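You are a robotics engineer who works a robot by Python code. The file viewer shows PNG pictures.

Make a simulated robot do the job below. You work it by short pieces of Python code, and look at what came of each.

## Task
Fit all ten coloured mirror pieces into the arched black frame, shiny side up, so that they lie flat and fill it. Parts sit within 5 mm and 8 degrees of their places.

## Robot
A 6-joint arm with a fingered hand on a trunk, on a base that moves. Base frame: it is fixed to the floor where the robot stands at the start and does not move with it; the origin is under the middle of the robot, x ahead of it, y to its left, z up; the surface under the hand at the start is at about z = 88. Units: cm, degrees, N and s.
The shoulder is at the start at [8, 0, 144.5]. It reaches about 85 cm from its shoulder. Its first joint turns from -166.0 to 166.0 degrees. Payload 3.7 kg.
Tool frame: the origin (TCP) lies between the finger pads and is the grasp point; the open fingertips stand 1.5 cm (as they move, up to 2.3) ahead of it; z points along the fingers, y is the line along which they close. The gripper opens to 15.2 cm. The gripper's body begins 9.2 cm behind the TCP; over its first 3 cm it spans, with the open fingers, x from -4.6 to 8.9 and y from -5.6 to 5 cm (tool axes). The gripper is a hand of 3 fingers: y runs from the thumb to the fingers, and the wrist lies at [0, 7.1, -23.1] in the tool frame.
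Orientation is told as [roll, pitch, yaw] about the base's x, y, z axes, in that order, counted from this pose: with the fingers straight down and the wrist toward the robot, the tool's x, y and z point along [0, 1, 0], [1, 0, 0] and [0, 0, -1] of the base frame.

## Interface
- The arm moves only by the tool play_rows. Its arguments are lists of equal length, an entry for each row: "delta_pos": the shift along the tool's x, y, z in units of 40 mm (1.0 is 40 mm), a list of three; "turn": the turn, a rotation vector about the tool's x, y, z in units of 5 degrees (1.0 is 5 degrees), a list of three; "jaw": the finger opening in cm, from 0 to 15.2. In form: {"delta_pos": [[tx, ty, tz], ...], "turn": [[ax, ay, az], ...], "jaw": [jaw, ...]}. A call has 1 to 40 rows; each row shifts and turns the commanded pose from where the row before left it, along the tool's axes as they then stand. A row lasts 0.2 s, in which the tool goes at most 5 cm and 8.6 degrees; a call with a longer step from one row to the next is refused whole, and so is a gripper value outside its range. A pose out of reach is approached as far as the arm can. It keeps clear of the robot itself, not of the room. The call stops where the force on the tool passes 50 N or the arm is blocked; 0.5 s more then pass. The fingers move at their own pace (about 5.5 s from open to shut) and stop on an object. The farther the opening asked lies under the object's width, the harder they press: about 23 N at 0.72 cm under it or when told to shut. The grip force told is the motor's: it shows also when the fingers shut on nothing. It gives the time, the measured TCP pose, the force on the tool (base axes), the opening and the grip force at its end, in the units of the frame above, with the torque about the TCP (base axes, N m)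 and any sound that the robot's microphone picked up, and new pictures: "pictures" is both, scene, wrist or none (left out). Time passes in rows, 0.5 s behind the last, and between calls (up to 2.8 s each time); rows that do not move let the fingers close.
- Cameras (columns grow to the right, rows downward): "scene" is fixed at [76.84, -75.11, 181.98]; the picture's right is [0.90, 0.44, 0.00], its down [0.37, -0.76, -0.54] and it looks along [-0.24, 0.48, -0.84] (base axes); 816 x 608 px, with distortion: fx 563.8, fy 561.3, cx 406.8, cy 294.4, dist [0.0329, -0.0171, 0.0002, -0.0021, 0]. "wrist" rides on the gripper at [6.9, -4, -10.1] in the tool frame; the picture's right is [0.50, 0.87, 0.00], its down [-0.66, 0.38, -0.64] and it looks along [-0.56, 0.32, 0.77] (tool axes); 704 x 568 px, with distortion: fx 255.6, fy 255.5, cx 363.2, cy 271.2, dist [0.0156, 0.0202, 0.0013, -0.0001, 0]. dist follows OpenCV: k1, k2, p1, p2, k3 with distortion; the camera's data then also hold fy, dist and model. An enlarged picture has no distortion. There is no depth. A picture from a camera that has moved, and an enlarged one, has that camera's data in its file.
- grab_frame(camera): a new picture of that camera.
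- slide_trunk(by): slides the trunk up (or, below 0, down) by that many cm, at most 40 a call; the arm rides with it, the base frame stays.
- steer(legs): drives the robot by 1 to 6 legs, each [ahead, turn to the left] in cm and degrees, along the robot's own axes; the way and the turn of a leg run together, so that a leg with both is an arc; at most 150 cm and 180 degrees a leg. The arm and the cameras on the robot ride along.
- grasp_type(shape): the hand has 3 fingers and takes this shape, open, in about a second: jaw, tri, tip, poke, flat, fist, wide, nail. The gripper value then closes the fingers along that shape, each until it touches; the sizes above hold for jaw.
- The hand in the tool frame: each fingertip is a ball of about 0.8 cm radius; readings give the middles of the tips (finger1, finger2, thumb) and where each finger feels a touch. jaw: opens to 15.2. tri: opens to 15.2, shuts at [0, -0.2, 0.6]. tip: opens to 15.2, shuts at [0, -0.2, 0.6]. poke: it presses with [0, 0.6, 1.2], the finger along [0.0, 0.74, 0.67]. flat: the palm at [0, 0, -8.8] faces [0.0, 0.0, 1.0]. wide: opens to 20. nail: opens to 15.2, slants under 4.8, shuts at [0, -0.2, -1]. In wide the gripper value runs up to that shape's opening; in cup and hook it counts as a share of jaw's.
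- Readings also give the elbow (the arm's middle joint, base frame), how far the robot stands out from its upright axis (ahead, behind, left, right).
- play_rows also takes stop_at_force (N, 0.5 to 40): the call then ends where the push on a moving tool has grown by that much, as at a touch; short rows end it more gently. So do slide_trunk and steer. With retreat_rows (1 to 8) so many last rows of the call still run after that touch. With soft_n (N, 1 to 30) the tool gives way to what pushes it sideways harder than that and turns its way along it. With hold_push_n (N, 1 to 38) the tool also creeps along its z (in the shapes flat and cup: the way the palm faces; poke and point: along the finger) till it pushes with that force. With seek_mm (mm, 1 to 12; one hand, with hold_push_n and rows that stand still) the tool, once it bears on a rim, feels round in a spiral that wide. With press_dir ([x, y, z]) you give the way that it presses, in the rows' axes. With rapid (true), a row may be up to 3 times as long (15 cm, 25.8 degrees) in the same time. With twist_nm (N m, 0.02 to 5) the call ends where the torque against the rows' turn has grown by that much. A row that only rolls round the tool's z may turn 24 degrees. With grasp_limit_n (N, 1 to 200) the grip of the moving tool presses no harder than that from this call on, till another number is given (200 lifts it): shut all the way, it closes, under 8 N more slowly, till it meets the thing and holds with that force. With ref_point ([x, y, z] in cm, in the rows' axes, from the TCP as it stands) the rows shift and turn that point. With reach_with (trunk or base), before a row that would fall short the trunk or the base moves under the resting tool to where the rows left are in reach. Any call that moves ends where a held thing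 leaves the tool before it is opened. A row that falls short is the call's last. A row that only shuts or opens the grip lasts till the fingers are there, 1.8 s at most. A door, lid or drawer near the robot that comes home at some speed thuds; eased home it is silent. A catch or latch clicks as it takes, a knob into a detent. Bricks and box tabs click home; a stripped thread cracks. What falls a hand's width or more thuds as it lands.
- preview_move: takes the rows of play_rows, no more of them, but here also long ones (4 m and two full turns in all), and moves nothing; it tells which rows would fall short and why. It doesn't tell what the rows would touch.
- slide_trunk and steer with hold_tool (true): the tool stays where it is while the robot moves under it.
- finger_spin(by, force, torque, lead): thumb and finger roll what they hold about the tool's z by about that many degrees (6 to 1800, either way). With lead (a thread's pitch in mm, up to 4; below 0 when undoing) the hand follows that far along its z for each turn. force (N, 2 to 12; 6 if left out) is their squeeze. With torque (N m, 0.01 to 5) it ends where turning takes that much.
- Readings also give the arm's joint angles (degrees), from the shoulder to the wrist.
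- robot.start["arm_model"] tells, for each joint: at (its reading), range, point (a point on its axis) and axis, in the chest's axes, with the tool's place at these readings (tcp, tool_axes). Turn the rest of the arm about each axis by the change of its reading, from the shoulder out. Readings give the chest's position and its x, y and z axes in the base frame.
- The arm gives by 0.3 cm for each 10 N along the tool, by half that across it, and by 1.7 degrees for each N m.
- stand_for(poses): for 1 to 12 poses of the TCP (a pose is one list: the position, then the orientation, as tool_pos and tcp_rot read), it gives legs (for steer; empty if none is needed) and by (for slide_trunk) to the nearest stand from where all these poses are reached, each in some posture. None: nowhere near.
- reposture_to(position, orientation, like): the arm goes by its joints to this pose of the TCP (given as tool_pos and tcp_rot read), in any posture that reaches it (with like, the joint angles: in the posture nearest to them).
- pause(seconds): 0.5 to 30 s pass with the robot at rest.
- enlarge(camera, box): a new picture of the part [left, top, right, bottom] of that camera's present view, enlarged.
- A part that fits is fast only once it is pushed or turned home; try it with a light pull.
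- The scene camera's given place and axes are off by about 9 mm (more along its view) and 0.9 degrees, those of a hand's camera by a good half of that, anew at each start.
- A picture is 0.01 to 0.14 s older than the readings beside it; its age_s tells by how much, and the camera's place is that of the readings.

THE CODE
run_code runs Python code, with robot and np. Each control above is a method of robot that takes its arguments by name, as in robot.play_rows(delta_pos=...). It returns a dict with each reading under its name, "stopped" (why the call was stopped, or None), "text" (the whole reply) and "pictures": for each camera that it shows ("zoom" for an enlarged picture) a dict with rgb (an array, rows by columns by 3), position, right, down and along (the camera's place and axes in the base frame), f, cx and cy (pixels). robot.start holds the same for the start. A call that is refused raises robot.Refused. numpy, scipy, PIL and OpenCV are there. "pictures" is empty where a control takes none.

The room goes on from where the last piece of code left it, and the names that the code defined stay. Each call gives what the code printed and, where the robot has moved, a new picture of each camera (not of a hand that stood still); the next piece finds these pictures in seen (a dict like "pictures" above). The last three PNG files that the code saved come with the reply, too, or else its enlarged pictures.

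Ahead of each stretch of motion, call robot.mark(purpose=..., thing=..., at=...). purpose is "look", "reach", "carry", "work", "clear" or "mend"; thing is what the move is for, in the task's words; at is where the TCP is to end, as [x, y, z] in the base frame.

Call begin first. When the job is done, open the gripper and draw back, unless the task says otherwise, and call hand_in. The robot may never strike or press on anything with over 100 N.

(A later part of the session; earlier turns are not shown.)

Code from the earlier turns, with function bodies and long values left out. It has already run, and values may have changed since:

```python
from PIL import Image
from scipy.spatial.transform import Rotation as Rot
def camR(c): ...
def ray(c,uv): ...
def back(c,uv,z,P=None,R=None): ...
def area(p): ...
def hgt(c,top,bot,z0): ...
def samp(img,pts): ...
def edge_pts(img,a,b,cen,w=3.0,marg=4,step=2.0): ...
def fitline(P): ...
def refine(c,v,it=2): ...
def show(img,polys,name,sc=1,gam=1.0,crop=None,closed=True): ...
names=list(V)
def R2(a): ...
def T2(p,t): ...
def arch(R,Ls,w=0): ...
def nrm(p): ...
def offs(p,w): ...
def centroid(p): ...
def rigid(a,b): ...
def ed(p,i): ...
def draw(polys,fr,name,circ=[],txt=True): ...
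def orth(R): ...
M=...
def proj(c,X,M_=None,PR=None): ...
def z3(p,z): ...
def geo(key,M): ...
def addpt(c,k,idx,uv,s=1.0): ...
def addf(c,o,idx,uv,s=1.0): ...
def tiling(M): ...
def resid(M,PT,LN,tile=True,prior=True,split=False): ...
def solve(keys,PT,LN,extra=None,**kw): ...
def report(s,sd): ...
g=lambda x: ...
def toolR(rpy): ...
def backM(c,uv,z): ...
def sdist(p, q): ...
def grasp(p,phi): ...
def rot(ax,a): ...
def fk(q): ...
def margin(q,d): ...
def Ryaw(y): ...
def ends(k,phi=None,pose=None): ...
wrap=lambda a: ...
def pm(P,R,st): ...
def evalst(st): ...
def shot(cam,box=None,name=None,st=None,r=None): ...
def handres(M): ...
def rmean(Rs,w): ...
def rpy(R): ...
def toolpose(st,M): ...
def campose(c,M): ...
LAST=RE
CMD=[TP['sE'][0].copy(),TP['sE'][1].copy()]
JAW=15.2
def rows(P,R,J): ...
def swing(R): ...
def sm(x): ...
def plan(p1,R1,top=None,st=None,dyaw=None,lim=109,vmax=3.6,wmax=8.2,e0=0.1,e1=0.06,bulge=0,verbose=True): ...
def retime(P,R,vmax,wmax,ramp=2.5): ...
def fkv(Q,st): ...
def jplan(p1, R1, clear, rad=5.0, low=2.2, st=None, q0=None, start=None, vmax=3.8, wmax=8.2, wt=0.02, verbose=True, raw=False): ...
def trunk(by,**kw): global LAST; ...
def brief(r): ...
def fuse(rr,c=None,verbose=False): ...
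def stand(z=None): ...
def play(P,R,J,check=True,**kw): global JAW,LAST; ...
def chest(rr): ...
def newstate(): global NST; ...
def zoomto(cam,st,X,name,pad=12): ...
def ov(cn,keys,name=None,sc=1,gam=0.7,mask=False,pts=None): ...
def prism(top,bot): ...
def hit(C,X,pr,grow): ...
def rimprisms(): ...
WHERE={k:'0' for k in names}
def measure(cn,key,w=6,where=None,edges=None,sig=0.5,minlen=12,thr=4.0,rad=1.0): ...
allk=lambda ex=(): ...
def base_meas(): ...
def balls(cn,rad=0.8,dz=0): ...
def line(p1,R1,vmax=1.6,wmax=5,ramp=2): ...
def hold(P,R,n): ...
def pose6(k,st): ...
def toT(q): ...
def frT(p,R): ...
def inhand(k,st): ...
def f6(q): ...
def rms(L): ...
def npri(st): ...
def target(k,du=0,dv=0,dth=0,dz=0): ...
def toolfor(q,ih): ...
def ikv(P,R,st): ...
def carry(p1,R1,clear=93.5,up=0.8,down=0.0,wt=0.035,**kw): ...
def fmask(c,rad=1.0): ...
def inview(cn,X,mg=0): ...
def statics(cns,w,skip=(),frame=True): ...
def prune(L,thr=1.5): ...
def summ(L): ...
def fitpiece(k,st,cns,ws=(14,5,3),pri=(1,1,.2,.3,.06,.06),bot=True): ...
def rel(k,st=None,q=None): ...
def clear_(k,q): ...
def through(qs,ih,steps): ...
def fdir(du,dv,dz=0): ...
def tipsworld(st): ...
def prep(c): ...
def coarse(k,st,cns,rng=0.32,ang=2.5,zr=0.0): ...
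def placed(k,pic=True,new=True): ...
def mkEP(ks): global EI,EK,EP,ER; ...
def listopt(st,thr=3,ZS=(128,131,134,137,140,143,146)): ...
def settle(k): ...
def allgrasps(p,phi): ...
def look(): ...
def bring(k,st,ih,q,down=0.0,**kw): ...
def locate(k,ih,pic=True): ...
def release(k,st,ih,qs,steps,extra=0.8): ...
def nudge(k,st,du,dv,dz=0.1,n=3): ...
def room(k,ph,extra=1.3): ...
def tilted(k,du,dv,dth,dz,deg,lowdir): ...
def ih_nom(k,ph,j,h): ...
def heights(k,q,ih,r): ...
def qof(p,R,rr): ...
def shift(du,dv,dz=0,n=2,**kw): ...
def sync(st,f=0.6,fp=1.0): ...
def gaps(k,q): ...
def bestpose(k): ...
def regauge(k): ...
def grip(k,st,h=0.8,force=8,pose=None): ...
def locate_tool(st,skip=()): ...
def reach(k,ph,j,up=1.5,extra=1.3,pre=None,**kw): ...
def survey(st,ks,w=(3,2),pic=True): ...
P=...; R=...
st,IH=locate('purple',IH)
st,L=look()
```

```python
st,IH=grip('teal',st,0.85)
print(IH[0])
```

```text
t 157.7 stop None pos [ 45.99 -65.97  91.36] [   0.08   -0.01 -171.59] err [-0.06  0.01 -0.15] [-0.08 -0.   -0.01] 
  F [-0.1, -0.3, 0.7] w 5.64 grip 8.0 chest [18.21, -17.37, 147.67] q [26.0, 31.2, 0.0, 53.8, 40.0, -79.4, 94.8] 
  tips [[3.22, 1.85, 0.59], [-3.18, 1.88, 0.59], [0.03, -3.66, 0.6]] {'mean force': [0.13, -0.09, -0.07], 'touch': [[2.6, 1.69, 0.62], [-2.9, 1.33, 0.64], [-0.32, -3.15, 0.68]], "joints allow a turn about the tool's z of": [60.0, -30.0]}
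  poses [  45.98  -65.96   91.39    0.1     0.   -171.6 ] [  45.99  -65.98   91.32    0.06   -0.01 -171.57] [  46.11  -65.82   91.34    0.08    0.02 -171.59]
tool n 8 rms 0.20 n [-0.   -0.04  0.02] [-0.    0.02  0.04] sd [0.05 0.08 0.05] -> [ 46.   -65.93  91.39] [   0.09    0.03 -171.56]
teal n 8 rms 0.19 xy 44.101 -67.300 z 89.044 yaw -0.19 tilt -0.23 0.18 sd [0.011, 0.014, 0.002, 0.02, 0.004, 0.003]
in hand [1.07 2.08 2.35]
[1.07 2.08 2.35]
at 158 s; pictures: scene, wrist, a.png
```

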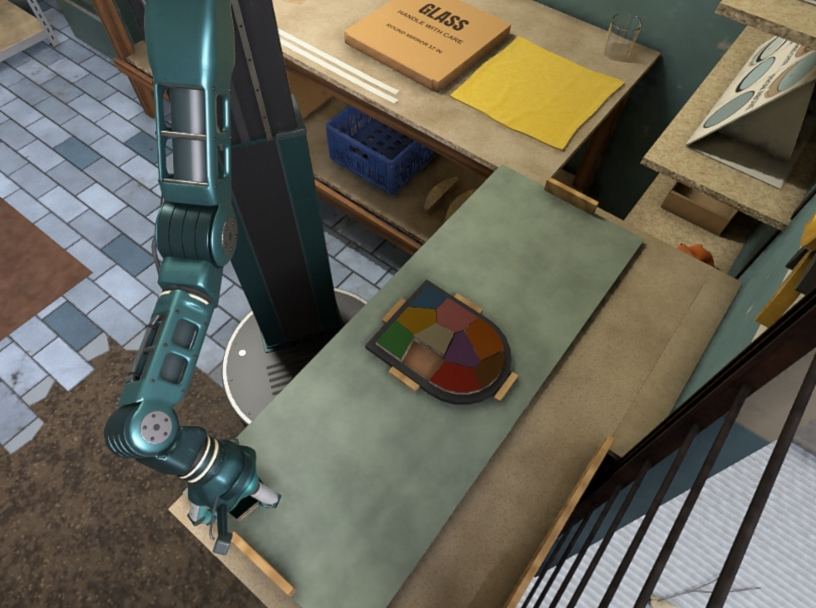

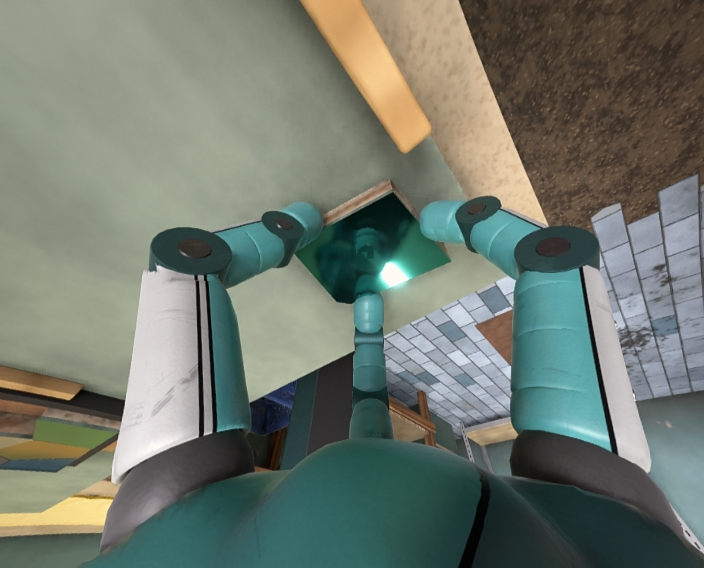

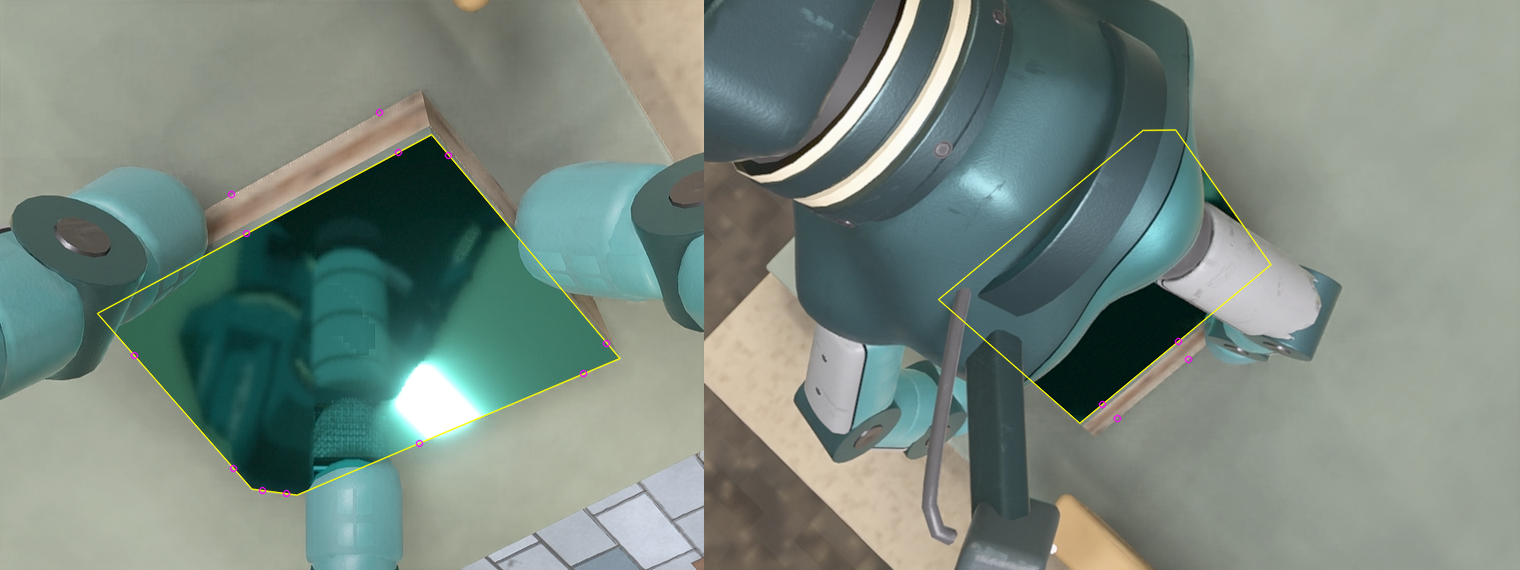

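```python
r=bring('teal',st,IH,target('teal',-0.005,-0.03,0.7,2.3),down=0.4)
st,IH=locate('teal',IH)
print(IH[0]);heights('teal',pose6('teal',st),IH,3.7)
```

```text
len 46 of 36 tilt 32 low 92.9 ztop 98.0 xmax 63 d [56.54 45.83] 
 q min [ -40.    8.    0.   57.  -36. -110. -118.] max [ 26.  33.   0.  96.  40. -81.  96.] end [ -40.    8.    0.   96.  -36.  -86. -118.]
rows 37 tilt 32.0
t 165.6 stop None pos [ 60.95 -33.09  94.12] [ -0.02  -0.11 109.3 ] err [ 0.09 -0.07 -0.  ] [0.3  0.2  0.21] 
  F [-0.6, -0.6, -0.5] w 5.67 grip 7.8 chest [18.24, -17.37, 147.67] q [-39.5, 8.7, 0.0, 95.1, -35.7, -85.5, -117.8] 
  tips [[3.22, 1.85, 0.59], [-3.18, 1.88, 0.59], [0.03, -3.66, 0.6]] {'touch': [[2.68, 1.7, 0.56], [-2.91, 1.35, 0.63], [-0.28, -3.03, 0.57]], "joints allow a turn about the tool's z of": [50.0, -50.0]}
  poses [ 60.91 -33.11  94.15   0.    -0.1  109.4 ] [ 60.99 -33.07  94.08  -0.04  -0.12 109.2 ] [ 61.18 -33.02  94.09   0.12  -0.13 109.19]
tool n 39 rms 0.29 n [-0.05  0.06  0.  ] [-0.01  0.02  0.01] sd [0.01 0.01 0.01] -> [ 60.98 -33.06  94.12] [  0.07  -0.09 109.28]
teal n 12 rms 0.30 xy 59.282 -31.450 z 91.785 yaw -79.40 tilt 0.45 0.08 sd [0.009, 0.01, 0.002, 0.016, 0.003, 0.003]
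  teal vs place: du 0.111 dv -0.050 dth 0.84 dz 2.321 tilt 0.45 0.08
   {'wall1': -0.003, 'wall2': 0.231, 'yellow': 0.508, 'purple': 0.127, 'red': -0.009, 'beige': 0.145, 'green': 0.236}
  slip [-0. -0. -0.] [ 0.24  0.15 -0.05]
[1.07 2.08 2.34]
  nails [2.84 2.83 2.82] under [1.7, 1.7, 0.8] bottom [2.29 2.28 2.31 2.32 2.34] q [ -40.    9.    0.   95.  -36.  -86. -118.] d 46.2 {'wall1': -0.003, 'wall2': 0.231, 'yellow': 0.508, 'purple': 0.127, 'red': -0.009, 'beige': 0.145, 'green': 0.236}
at 166 s; pictures: scene, wrist, a.png
```

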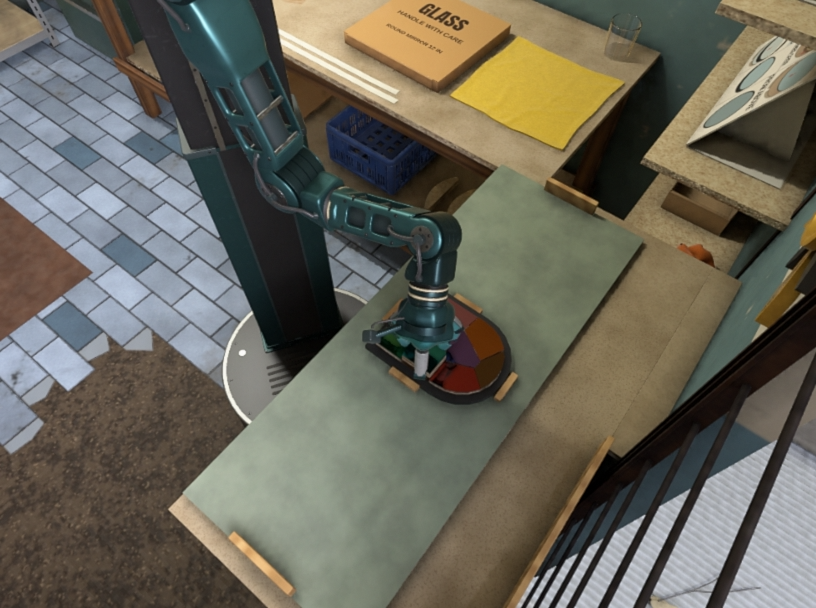

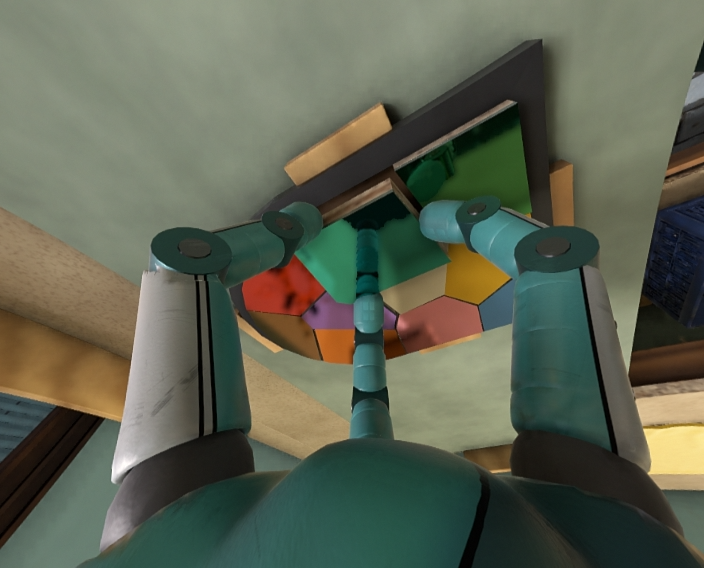

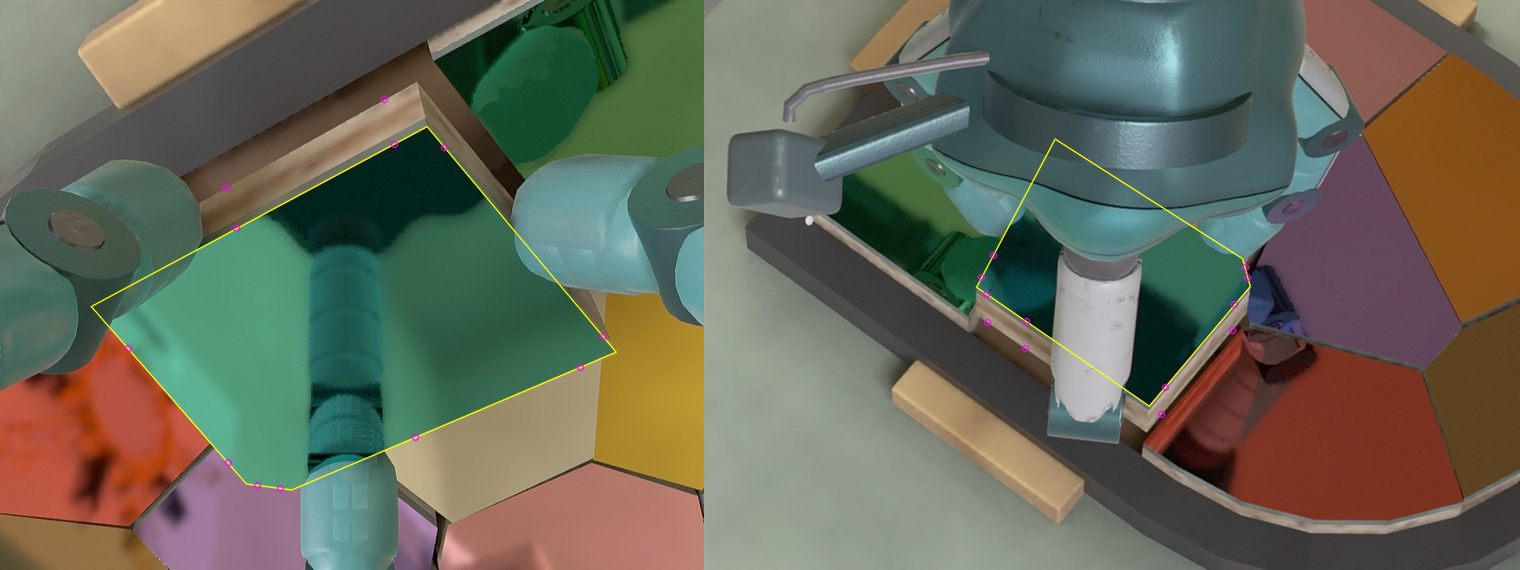

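```python
sync(st,0.6,0.75)
P,R=through([target('teal',-0.015,-0.04,0.85,1.9),target('teal',-0.015,-0.04,0.85,1.5),target('teal',-0.01,0.08,0.9,1.24)],IH,[2,3,3])
r=play(P,R,0,stop_at_force=2.0)
st,IH=locate('teal',IH)
print(IH[0]);heights('teal',pose6('teal',st),IH,3.7)
```

```text
t 167.7 stop None pos [ 60.74 -32.84  93.01] [ -0.08   0.38 109.2 ] err [-0.15  0.05 -0.04] [ 0.05 -0.22 -0.14] 
  F [-1.2, -0.3, -0.2] w 5.64 grip 8.0 chest [18.23, -17.36, 147.67] q [-40.0, 8.0, 0.0, 93.5, -36.4, -83.7, -116.0] 
  tips [[3.23, 1.89, 0.64], [-3.18, 1.88, 0.59], [0.03, -3.66, 0.6]] {'touch': [[2.66, 1.71, 0.59], [-2.96, 1.37, 0.56], [-0.34, -3.12, 0.58]], "joints allow a turn about the tool's z of": [50.0, -50.0]}
  poses [ 60.71 -32.76  93.04  -0.1    0.4  109.2 ] [ 60.78 -32.92  92.99  -0.05   0.36 109.2 ] [ 60.95 -32.7   93.1   -0.06   0.33 109.22]
tool n 38 rms 0.32 n [-0.03  0.03  0.02] [-0.   -0.08  0.02] sd [0.01 0.01 0.01] -> [ 60.78 -32.9   93.05] [ -0.04   0.39 109.22]
teal n 12 rms 0.20 xy 59.070 -31.302 z 90.681 yaw -79.45 tilt -0.23 0.00 sd [0.009, 0.01, 0.002, 0.015, 0.003, 0.003]
  teal vs place: du -0.127 dv 0.051 dth 0.79 dz 1.217 tilt -0.23 0.00
   {'wall1': 0.099, 'wall2': 0.358, 'yellow': 0.281, 'purple': 0.209, 'red': 0.235, 'beige': 0.032, 'green': 0.025}
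  slip [0.02 0.01 0.01] [-0.24 -0.23  0.01]
[1.09 2.09 2.35]
  nails [1.74 1.74 1.78] under [1.7, 1.7, 0.8] bottom [1.23 1.24 1.22 1.22 1.21] q [ -40.    8.    0.   94.  -36.  -84. -116.] d 46.7 {'wall1': 0.099, 'wall2': 0.358, 'yellow': 0.281, 'purple': 0.209, 'red': 0.235, 'beige': 0.032, 'green': 0.025}
at 168 s; pictures: scene, wrist, a.png
```

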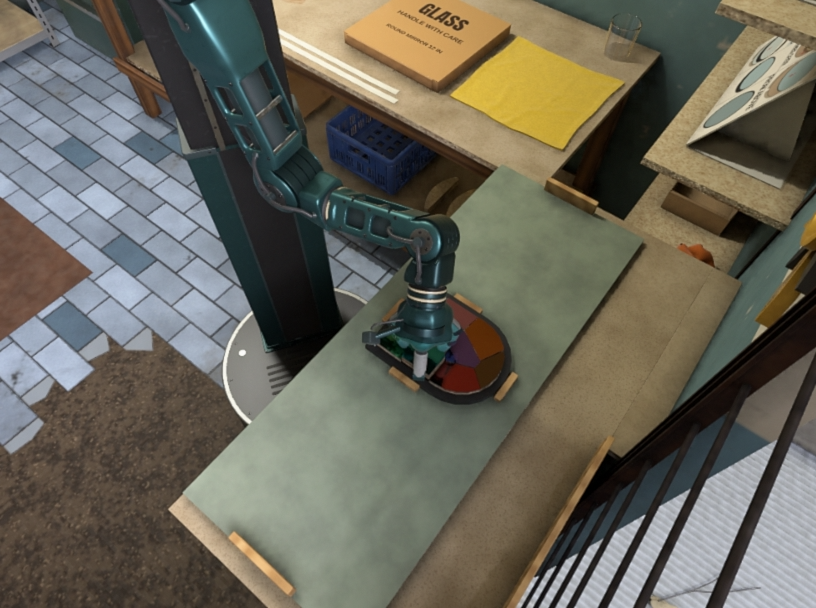

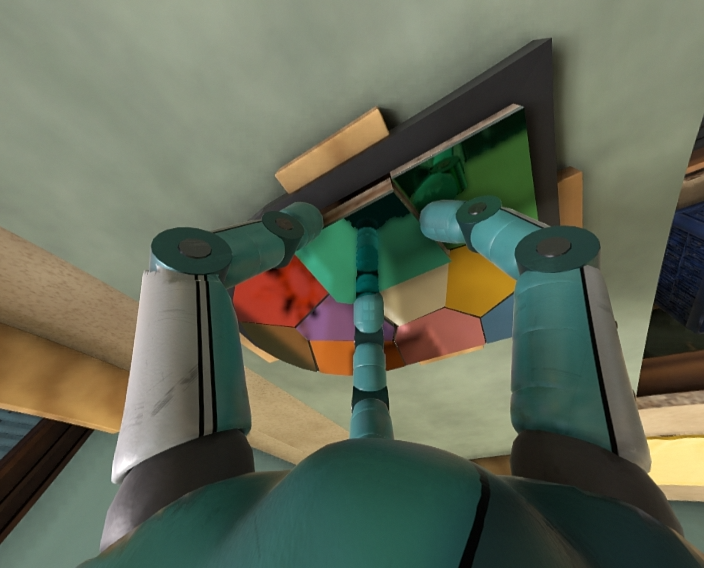

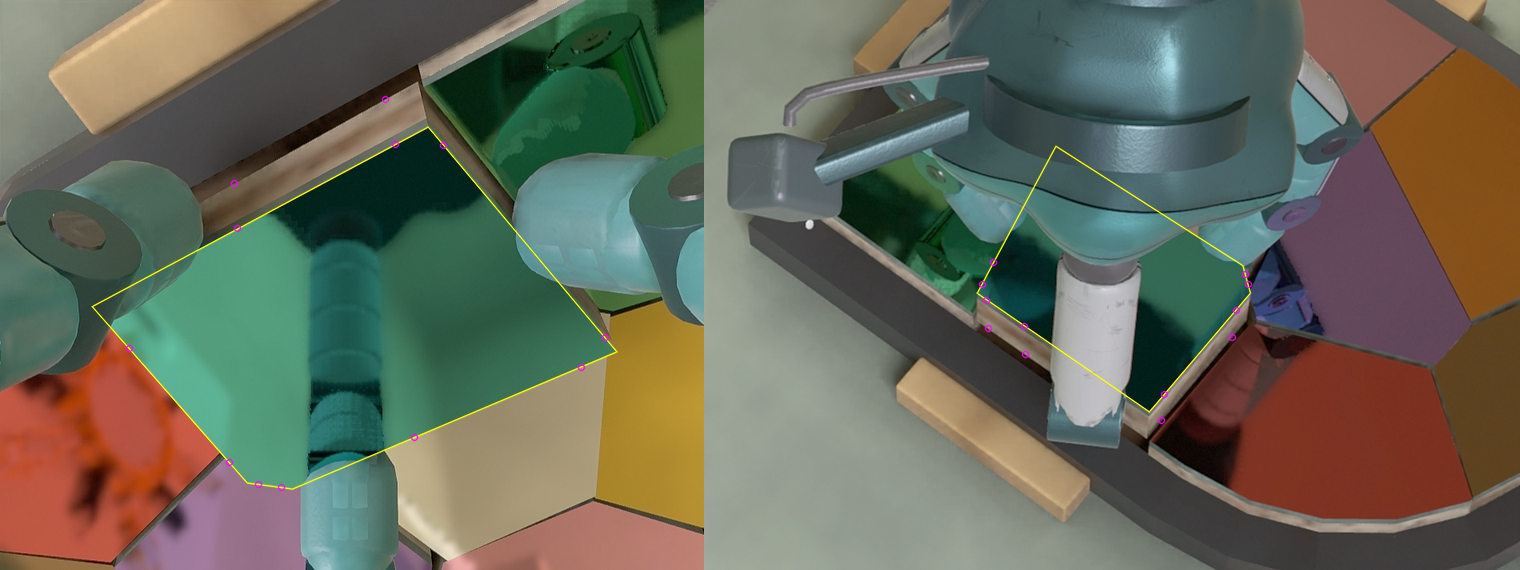

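```python
r=release('teal',st,IH,[],[],0.9)
st,L,Lp=placed('teal')
```

```text
t 168.7 stop None pos [ 60.71 -32.81  93.12] [ -0.12   0.4  109.2 ] err [-0.06  0.09  0.07] [ 0.03 -0.16 -0.07] 
  F [-0.5, -0.3, -0.2] w 6.44 grip 0.1 chest [18.21, -17.35, 147.67] q [-40.0, 8.0, 0.0, 93.6, -36.4, -83.7, -116.0] 
  tips [[3.48, 1.99, 0.62], [-3.53, 1.94, 0.57], [0.01, -3.98, 0.63]] {'mean force': [-0.37, 0.13, -0.12], "joints allow a turn about the tool's z of": [50.0, -50.0]}
  poses [ 60.7  -32.75  93.06  -0.1    0.4  109.2 ] [ 60.72 -32.87  93.18  -0.14   0.4  109.2 ] [ 60.94 -32.7   93.13  -0.07   0.33 109.22]
tool n 6 rms 0.61 n [0.04 0.01 0.01] [-0.14 -0.16 -0.33] sd [0.04 0.04 0.09] -> [ 60.61 -32.96  92.79] [ -0.11   0.35 109.21]
teal n 6 rms 0.65 xy 58.987 -31.560 z 89.514 yaw -79.16 tilt 0.98 -0.04 sd [0.018, 0.018, 0.006, 0.028, 0.006, 0.007]
  teal vs place: du -0.156 dv -0.218 dth 1.08 dz 0.051 tilt 0.98 -0.04
{'wall1': -0.173, 'wall2': 0.119, 'yellow': 0.537, 'purple': 0.414, 'red': 0.241, 'beige': 0.308, 'green': -0.066}
at 169 s; pictures: scene, wrist, a.png
```

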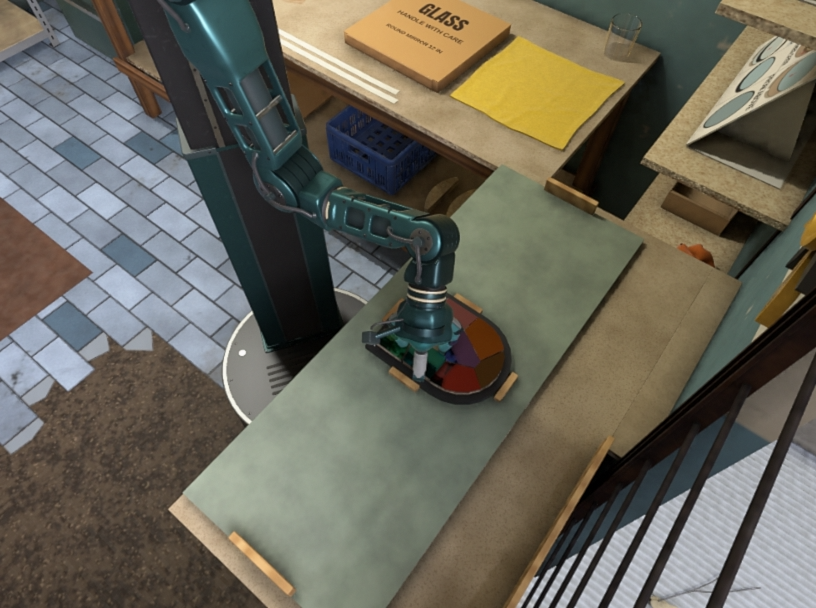

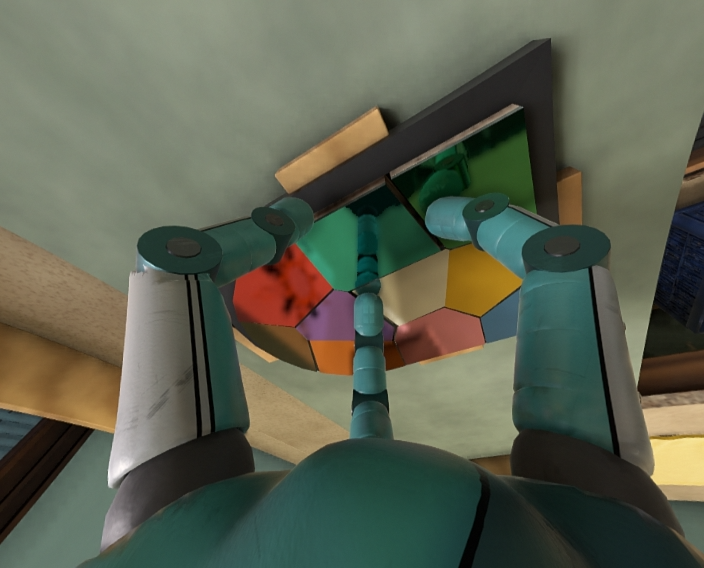

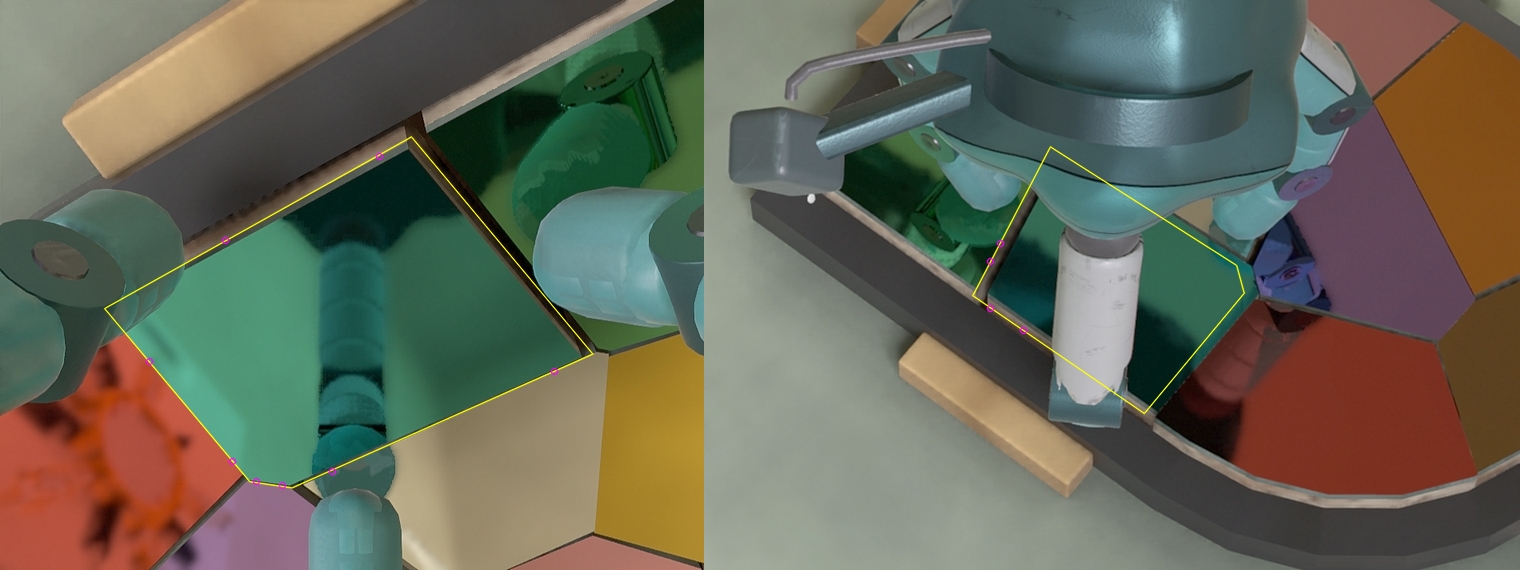

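```python
a=robot.enlarge(camera='scene',box=[385,335,455,387]);b=robot.enlarge(camera='wrist',box=[270,130,490,310])
Image.fromarray(a['pictures']['zoom']['rgb']).save('im/z1.png');Image.fromarray(b['pictures']['zoom']['rgb']).save('im/z2.png')
print(CMD[0],JAW)
```

```text
[ 60.78 -32.9   93.05] 6.54
at 169 s; pictures: z1.png, z2.png
```

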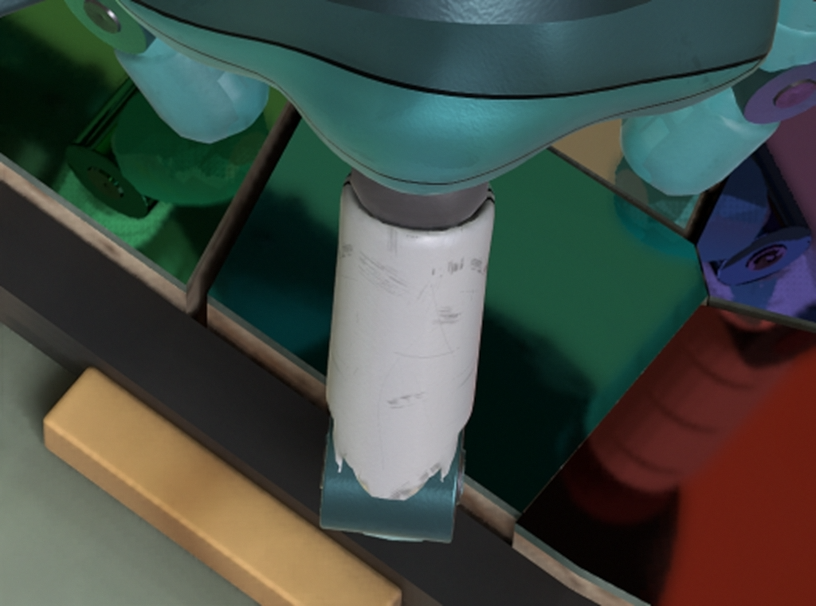

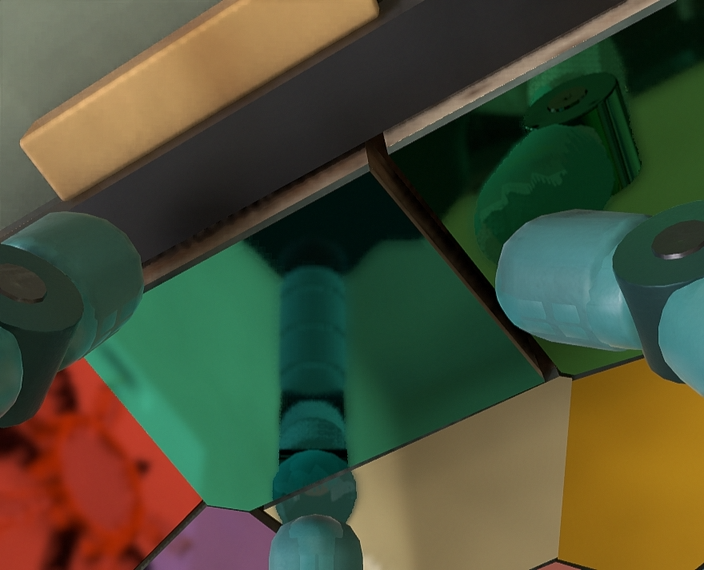

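```python
p0=CMD[0].copy();p1=np.array([56.,-20.,110.])
t=np.linspace(0,1,30)[:,None];c=p0+[0,0,11]
Pb=(1-t)**2*p0+2*t*(1-t)*c+t**2*p1
P,R=retime(Pb,np.array([CMD[1]]*len(Pb)),3.5,8,2.2)
robot.mark(purpose='clear',thing='teal mirror piece',at=[float(x) for x in p1])
J=np.linspace(JAW,10,len(P));J[:2]=JAW
r=play(P,R,J)
print(len(P),r['stopped'])
```

```text
Traceback (most recent call last):
  File "code95", line 7, in <module>
    r=play(P,R,J)
  File "code27", line 25, in play
    if not pv.startswith('every row'): raise RuntimeError(pv)
                                       ^^^^^^^^^^^^^^^^^^^^^^
RuntimeError: would fall short: row 7, 8, 9 (row 7: joint 5 at its end (1 is at the shoulder); short by 3.4 cm and 0.0 degrees; no clear posture reaches the last pose from here; it does with the base -10.0 cm ahead and 0.0 to the left; it does with the tool turned by [-28.0, -10.0, 0.0] degrees about the base axes; with reach_with the robot looks for a place from which the rows are in reach)
fingertips at the last pose, as now bent (base frame): [[52.0, -19.2, 109.4], [58.7, -16.8, 109.4], [57.4, -23.8, 109.5]]
at 169 s; pictures: scene, wrist
```

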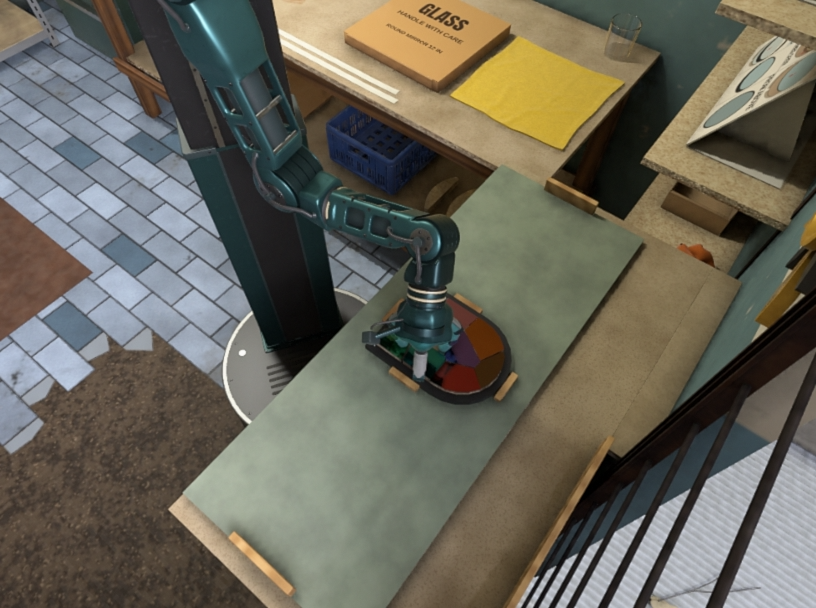

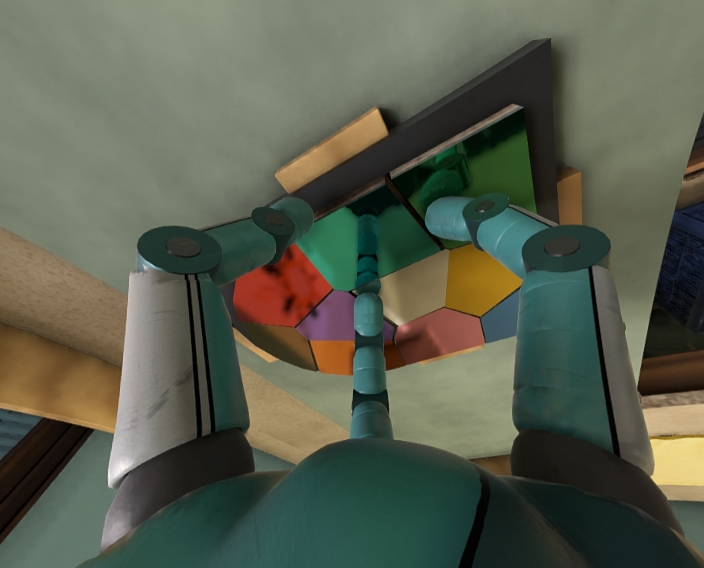

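```python
def retreat(p1,rv=(0,0,0),h=8):
    p0=CMD[0].copy();t=np.linspace(0,1,30)[:,None];c=p0+[0,0,h]
    Pb=(1-t)**2*p0+2*t*(1-t)*c+t**2*np.array(p1,float)
    Rb=np.array([Rot.from_rotvec(np.radians(rv)*x**2).as_matrix()@CMD[1] for x in t[:,0]])
    P,R=retime(Pb,Rb,3.5,8,2.2);J=np.linspace(JAW,10,len(P));J[:2]=JAW
    return P,R,J
for p1,rv in [((62,-17,106),(0,0,0)),((62,-17,107),(0,-12,0)),((60,-16,107),(0,-18,0)),((58,-16,107),(0,-20,10)),((64,-16,107),(0,-10,10))]:
    P,R,J=retreat(p1,rv)
    qq,d=ikv(P[-1:],R[-1:],stand())
    print(p1,rv,len(P),qq[0].round(),d.round(1),robot.preview_move(**rows(P,R,J))['text'][:160])
```

```text
(62, -17, 106) (0, 0, 0) 9 [ -65.   19.    0.  106.  -46. -117. -115.] [42.3] would fall short: row 8 (row 8: joint 5 at its end (1 is at the shoulder); short by 0.9 cm and 0.0 degrees; no clear posture reaches the last pose from here; it
(62, -17, 107) (0, -12, 0) 9 [ -68.   13.    0.  116.  -49. -111. -109.] [38.4] every row is in reach
fingertips at the last pose, as now bent (base frame): [[58.3, -16.2, 105.6], [64.8, -13.8, 107.0], [63.5, -20.8, 106.8]]
(60, -16, 107) (0, -18, 0) 9 [ -72.    7.    0.  122.  -52. -110. -103.] [35.9] every row is in reach
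fingertips at the last pose, as now bent (base frame): [[56.4, -15.2, 105.2], [62.8, -12.9, 107.3], [61.5, -19.8, 106.9]]
(58, -16, 107) (0, -20, 10) 9 [ -74.    1.    0.  129.  -50. -103. -108.] [33.] every row is in reach
fingertips at the last pose, as now bent (base frame): [[54.4, -15.8, 105.1], [60.2, -12.4, 107.3], [60.1, -19.5, 107.1]]
(64, -16, 107) (0, -10, 10) 9 [ -67.   15.    0.  113.  -45. -106. -116.] [39.7] every row is in reach
fingertips at the last pose, as now bent (base frame): [[60.1, -15.9, 105.7], [66.2, -12.4, 106.8], [66.1, -19.5, 106.8]]
at 169 s; pictures: scene, wrist
```

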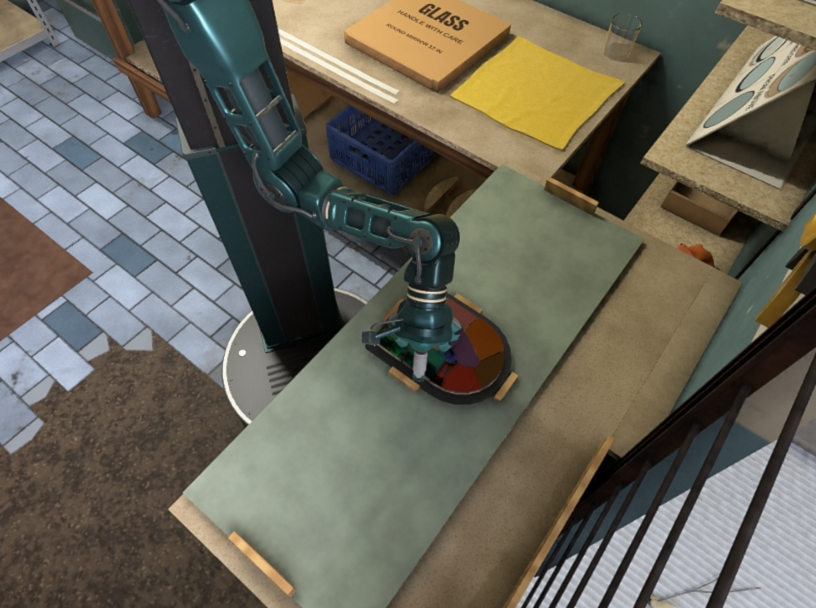

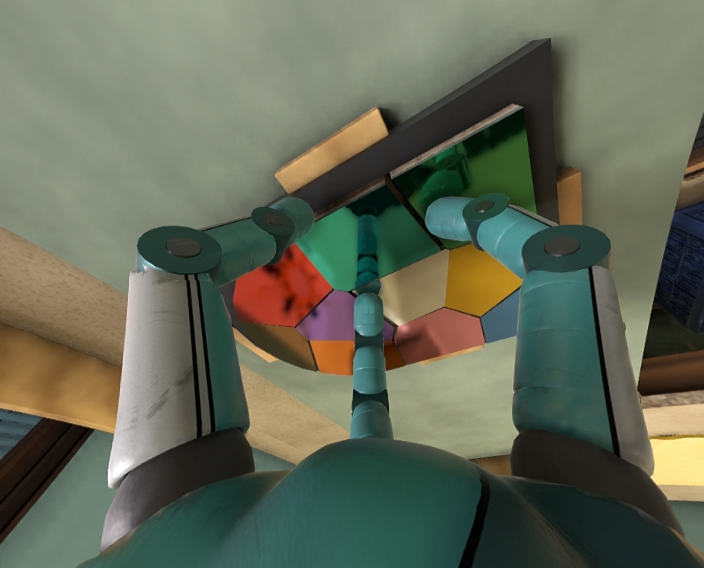

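```python
P,R,J=retreat((64,-16,107),(0,-10,10))
robot.mark(purpose='clear',thing='teal mirror piece',at=[64.,-16.,107.])
r=play(P,R,J)
st=newstate();M['n_'+st]=np.zeros(6)
M['p_teal_fend']=target('teal',0.1,0.07,0.9)[:3].copy();WHERE['teal']='fend'
survey(st,names)
```

```text
t 170.8 stop None pos [ 63.96 -16.04 107.01] [ -9.22   4.61 118.97] err [-0.04 -0.04  0.01] [-0.06 -0.19  0.07] 
  F [-0.7, 0.8, -1.0] w 9.98 grip 0.1 chest [18.2, -17.36, 147.67] q [-66.9, 15.2, 0.0, 113.4, -45.1, -106.0, -116.1] 
  tips [[5.04, 2.93, 0.64], [-5.05, 2.81, 0.62], [0.03, -5.78, 0.71]] {"joints allow a turn about the tool's z of": [10.0, -60.0]}
  poses [ 64.   -16.04 107.04  -9.3    4.6  119.  ] [ 63.93 -16.04 106.97  -9.15   4.61 118.94] [ 64.07 -15.9  106.95  -9.09   4.63 118.95]
frame n 19 rms 0.19 moved [-0.001, -0.001] 0.0
teal n 13 rms 0.39 xy 59.365 -31.342 z 89.463 yaw -79.98 tilt 0.00 0.00 sd [0.006, 0.007, 0.002]
yellow n 10 rms 0.27 xy 54.768 -25.736 z 89.463 yaw -52.18 tilt 0.00 0.00 sd [0.005, 0.009, 0.003]
blue n 6 rms 0.63 xy 55.294 -19.989 z 89.463 yaw -86.44 tilt 0.00 0.00 sd [0.01, 0.015, 0.005]
pink n 15 rms 0.32 xy 60.828 -22.110 z 89.463 yaw -63.42 tilt 0.00 0.00 sd [0.005, 0.007, 0.002]
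purple n 18 rms 0.58 xy 65.890 -30.016 z 89.463 yaw 24.04 tilt 0.00 0.00 sd [0.006, 0.006, 0.002]
red n 12 rms 0.25 xy 66.277 -34.709 z 89.463 yaw 22.69 tilt 0.00 0.00 sd [0.007, 0.005, 0.002]
beige n 12 rms 0.17 xy 59.720 -27.910 z 89.463 yaw -9.87 tilt 0.00 0.00 sd [0.005, 0.005, 0.002]
brown n 13 rms 0.57 xy 73.729 -29.649 z 89.463 yaw -180.43 tilt 0.00 0.00 sd [0.004, 0.01, 0.002]
orange n 15 rms 0.21 xy 69.435 -25.814 z 89.463 yaw 96.89 tilt 0.00 0.00 sd [0.005, 0.004, 0.002]
green n 6 rms 0.14 xy 54.516 -33.011 z 89.463 yaw 70.21 tilt 0.00 0.00 sd [0.006, 0.007, 0.002]
  teal vs place: du 0.171 dv 0.073 dth 0.27 dz 0.000 tilt 0.00 0.00
       {'wall1': 0.126, 'wall2': 0.296, 'yellow': 0.484, 'purple': 0.05, 'red': -0.001, 'beige': 0.007, 'green': 0.336}
  yellow vs place: du -0.041 dv -0.108 dth 1.52 dz 0.000 tilt 0.00 0.00
       {'wall0': -0.004, 'teal': 0.484, 'blue': 0.055, 'pink': 0.095, 'beige': -0.007, 'green': 0.013}
  blue vs place: du 0.051 dv 0.031 dth 0.40 dz 0.000 tilt 0.00 0.00
       {'wall0': 0.102, 'wall14': -0.002, 'yellow': 0.055, 'pink': -0.031}
  pink vs place: du -0.055 dv 0.040 dth -0.47 dz 0.000 tilt 0.00 0.00
       {'wall13': 0.258, 'wall14': 0.008, 'yellow': 0.095, 'blue': -0.031, 'purple': 0.22, 'beige': -0.013, 'orange': 0.099}
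  purple vs place: du 0.130 dv 0.069 dth 0.17 dz 0.000 tilt 0.00 0.00
       {'teal': 0.05, 'pink': 0.22, 'red': 0.152, 'beige': 0.282, 'brown': 0.001, 'orange': 0.024}
  red vs place: du 0.095 dv -0.041 dth 0.58 dz 0.000 tilt 0.00 0.00
       {'wall1': -0.002, 'wall2': -0.005, 'wall3': -0.012, 'wall4': -0.013, 'wall5': -0.011, 'wall6': -0.035, 'teal': -0.001, 'purple': 0.152, 'brown': -0.016}
  beige vs place: du -0.127 dv 0.008 dth 1.51 dz 0.000 tilt 0.00 0.00
       {'teal': 0.007, 'yellow': -0.007, 'pink': -0.013, 'purple': 0.282, 'green': 0.081}
  brown vs place: du 0.056 dv -0.067 dth -0.82 dz 0.000 tilt 0.00 0.00
       {'wall5': 0.091, 'wall6': 0.018, 'wall7': 0.005, 'wall8': -0.003, 'wall9': -0.013, 'wall10': -0.002, 'wall11': 0.224, 'purple': 0.001, 'red': -0.016, 'orange': 0.185}
  orange vs place: du -0.010 dv 0.071 dth 0.16 dz 0.000 tilt 0.00 0.00
       {'wall9': 0.397, 'wall10': 0.022, 'wall11': 0.006, 'wall12': -0.004, 'wall13': -0.008, 'wall14': -0.003, 'pink': 0.099, 'purple': 0.024, 'brown': 0.185}
  green vs place: du -0.053 dv -0.037 dth 0.11 dz 0.000 tilt 0.00 0.00
       {'wall0': -0.003, 'wall1': 0.017, 'teal': 0.336, 'yellow': 0.013, 'beige': 0.081}
at 171 s; pictures: scene, wrist, f.png
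```

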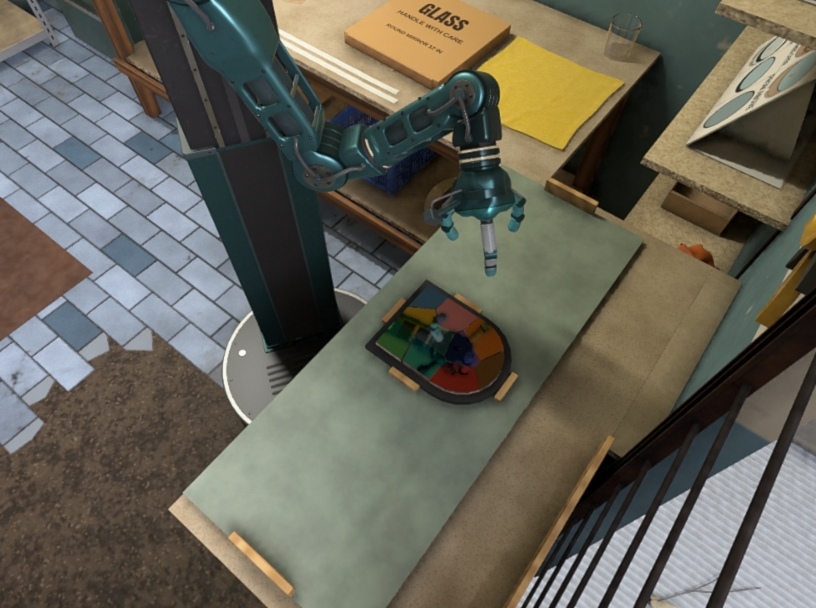

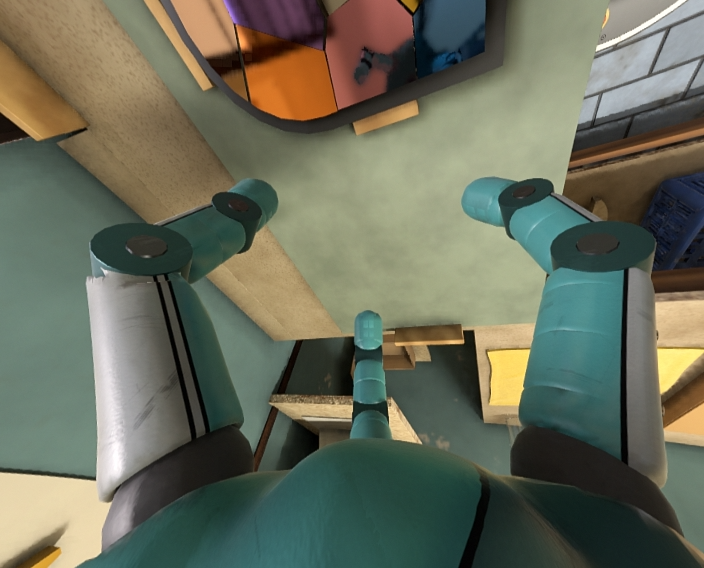

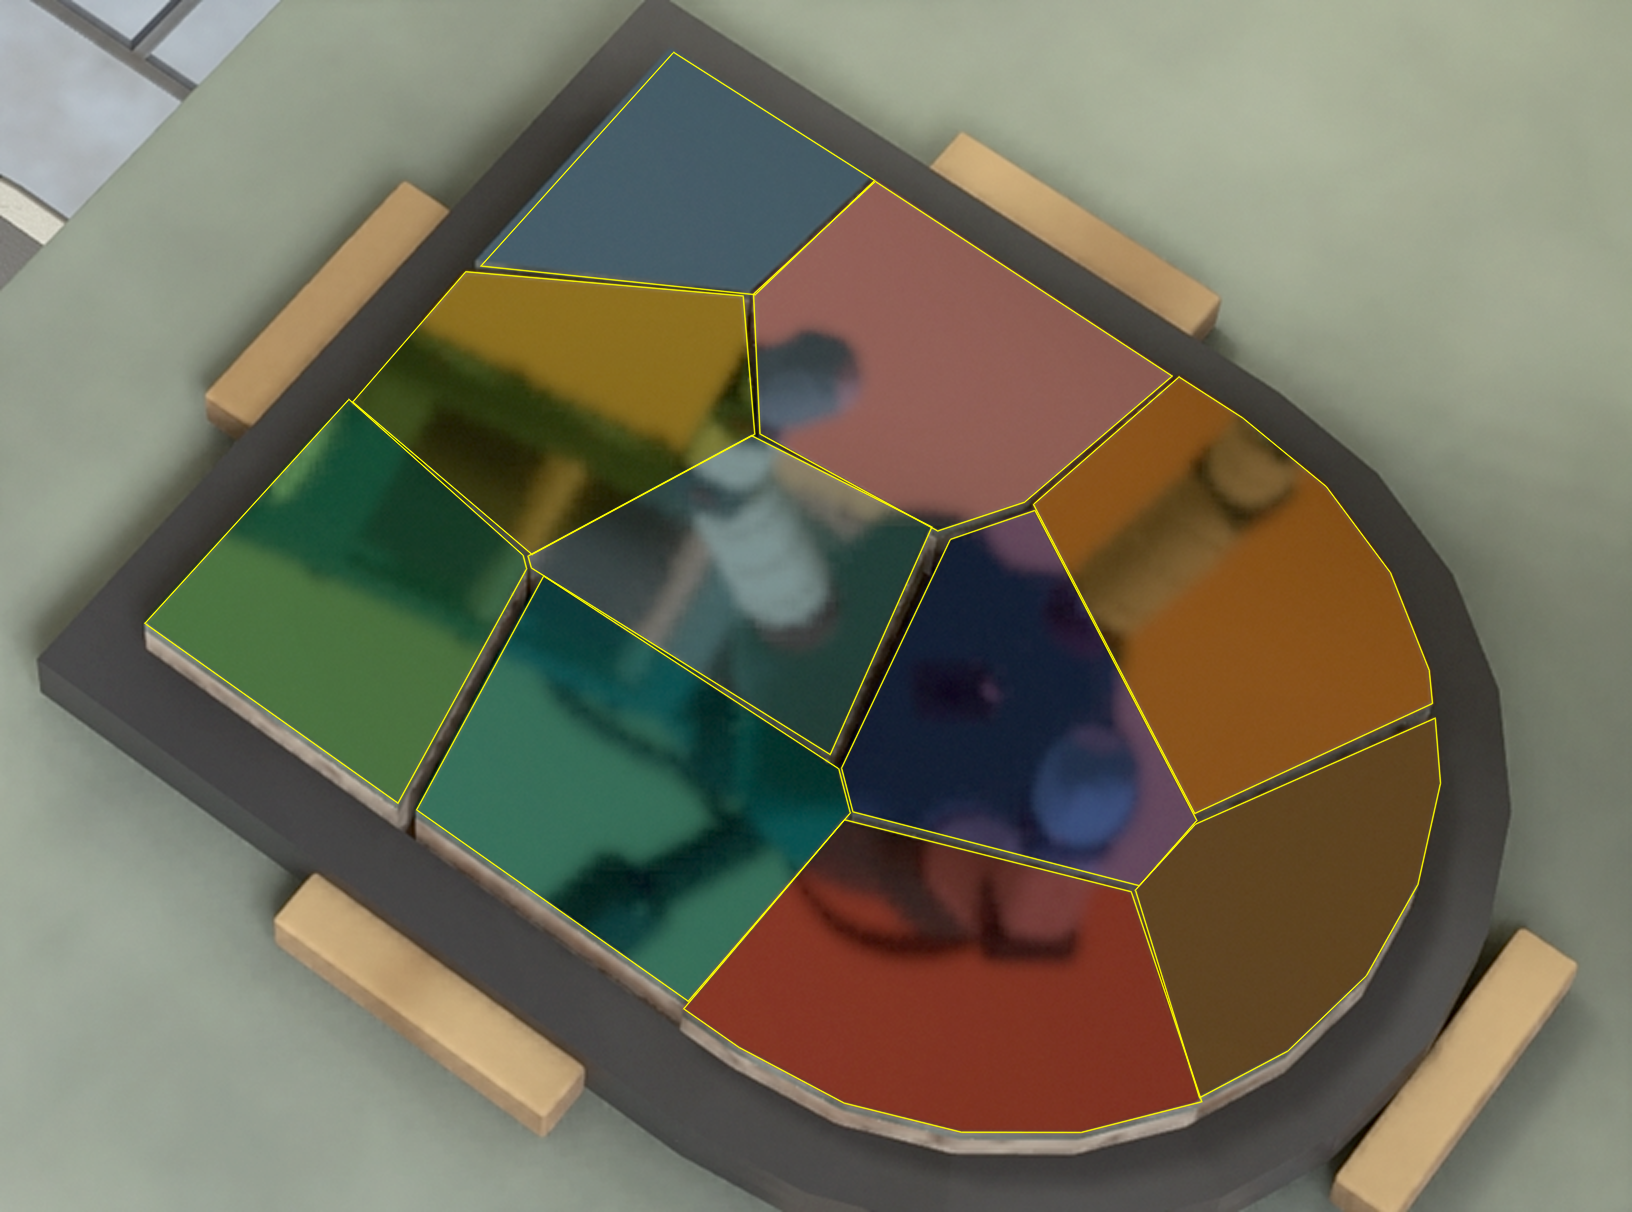

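Request:
hand_in()

```text
Handed in.
```

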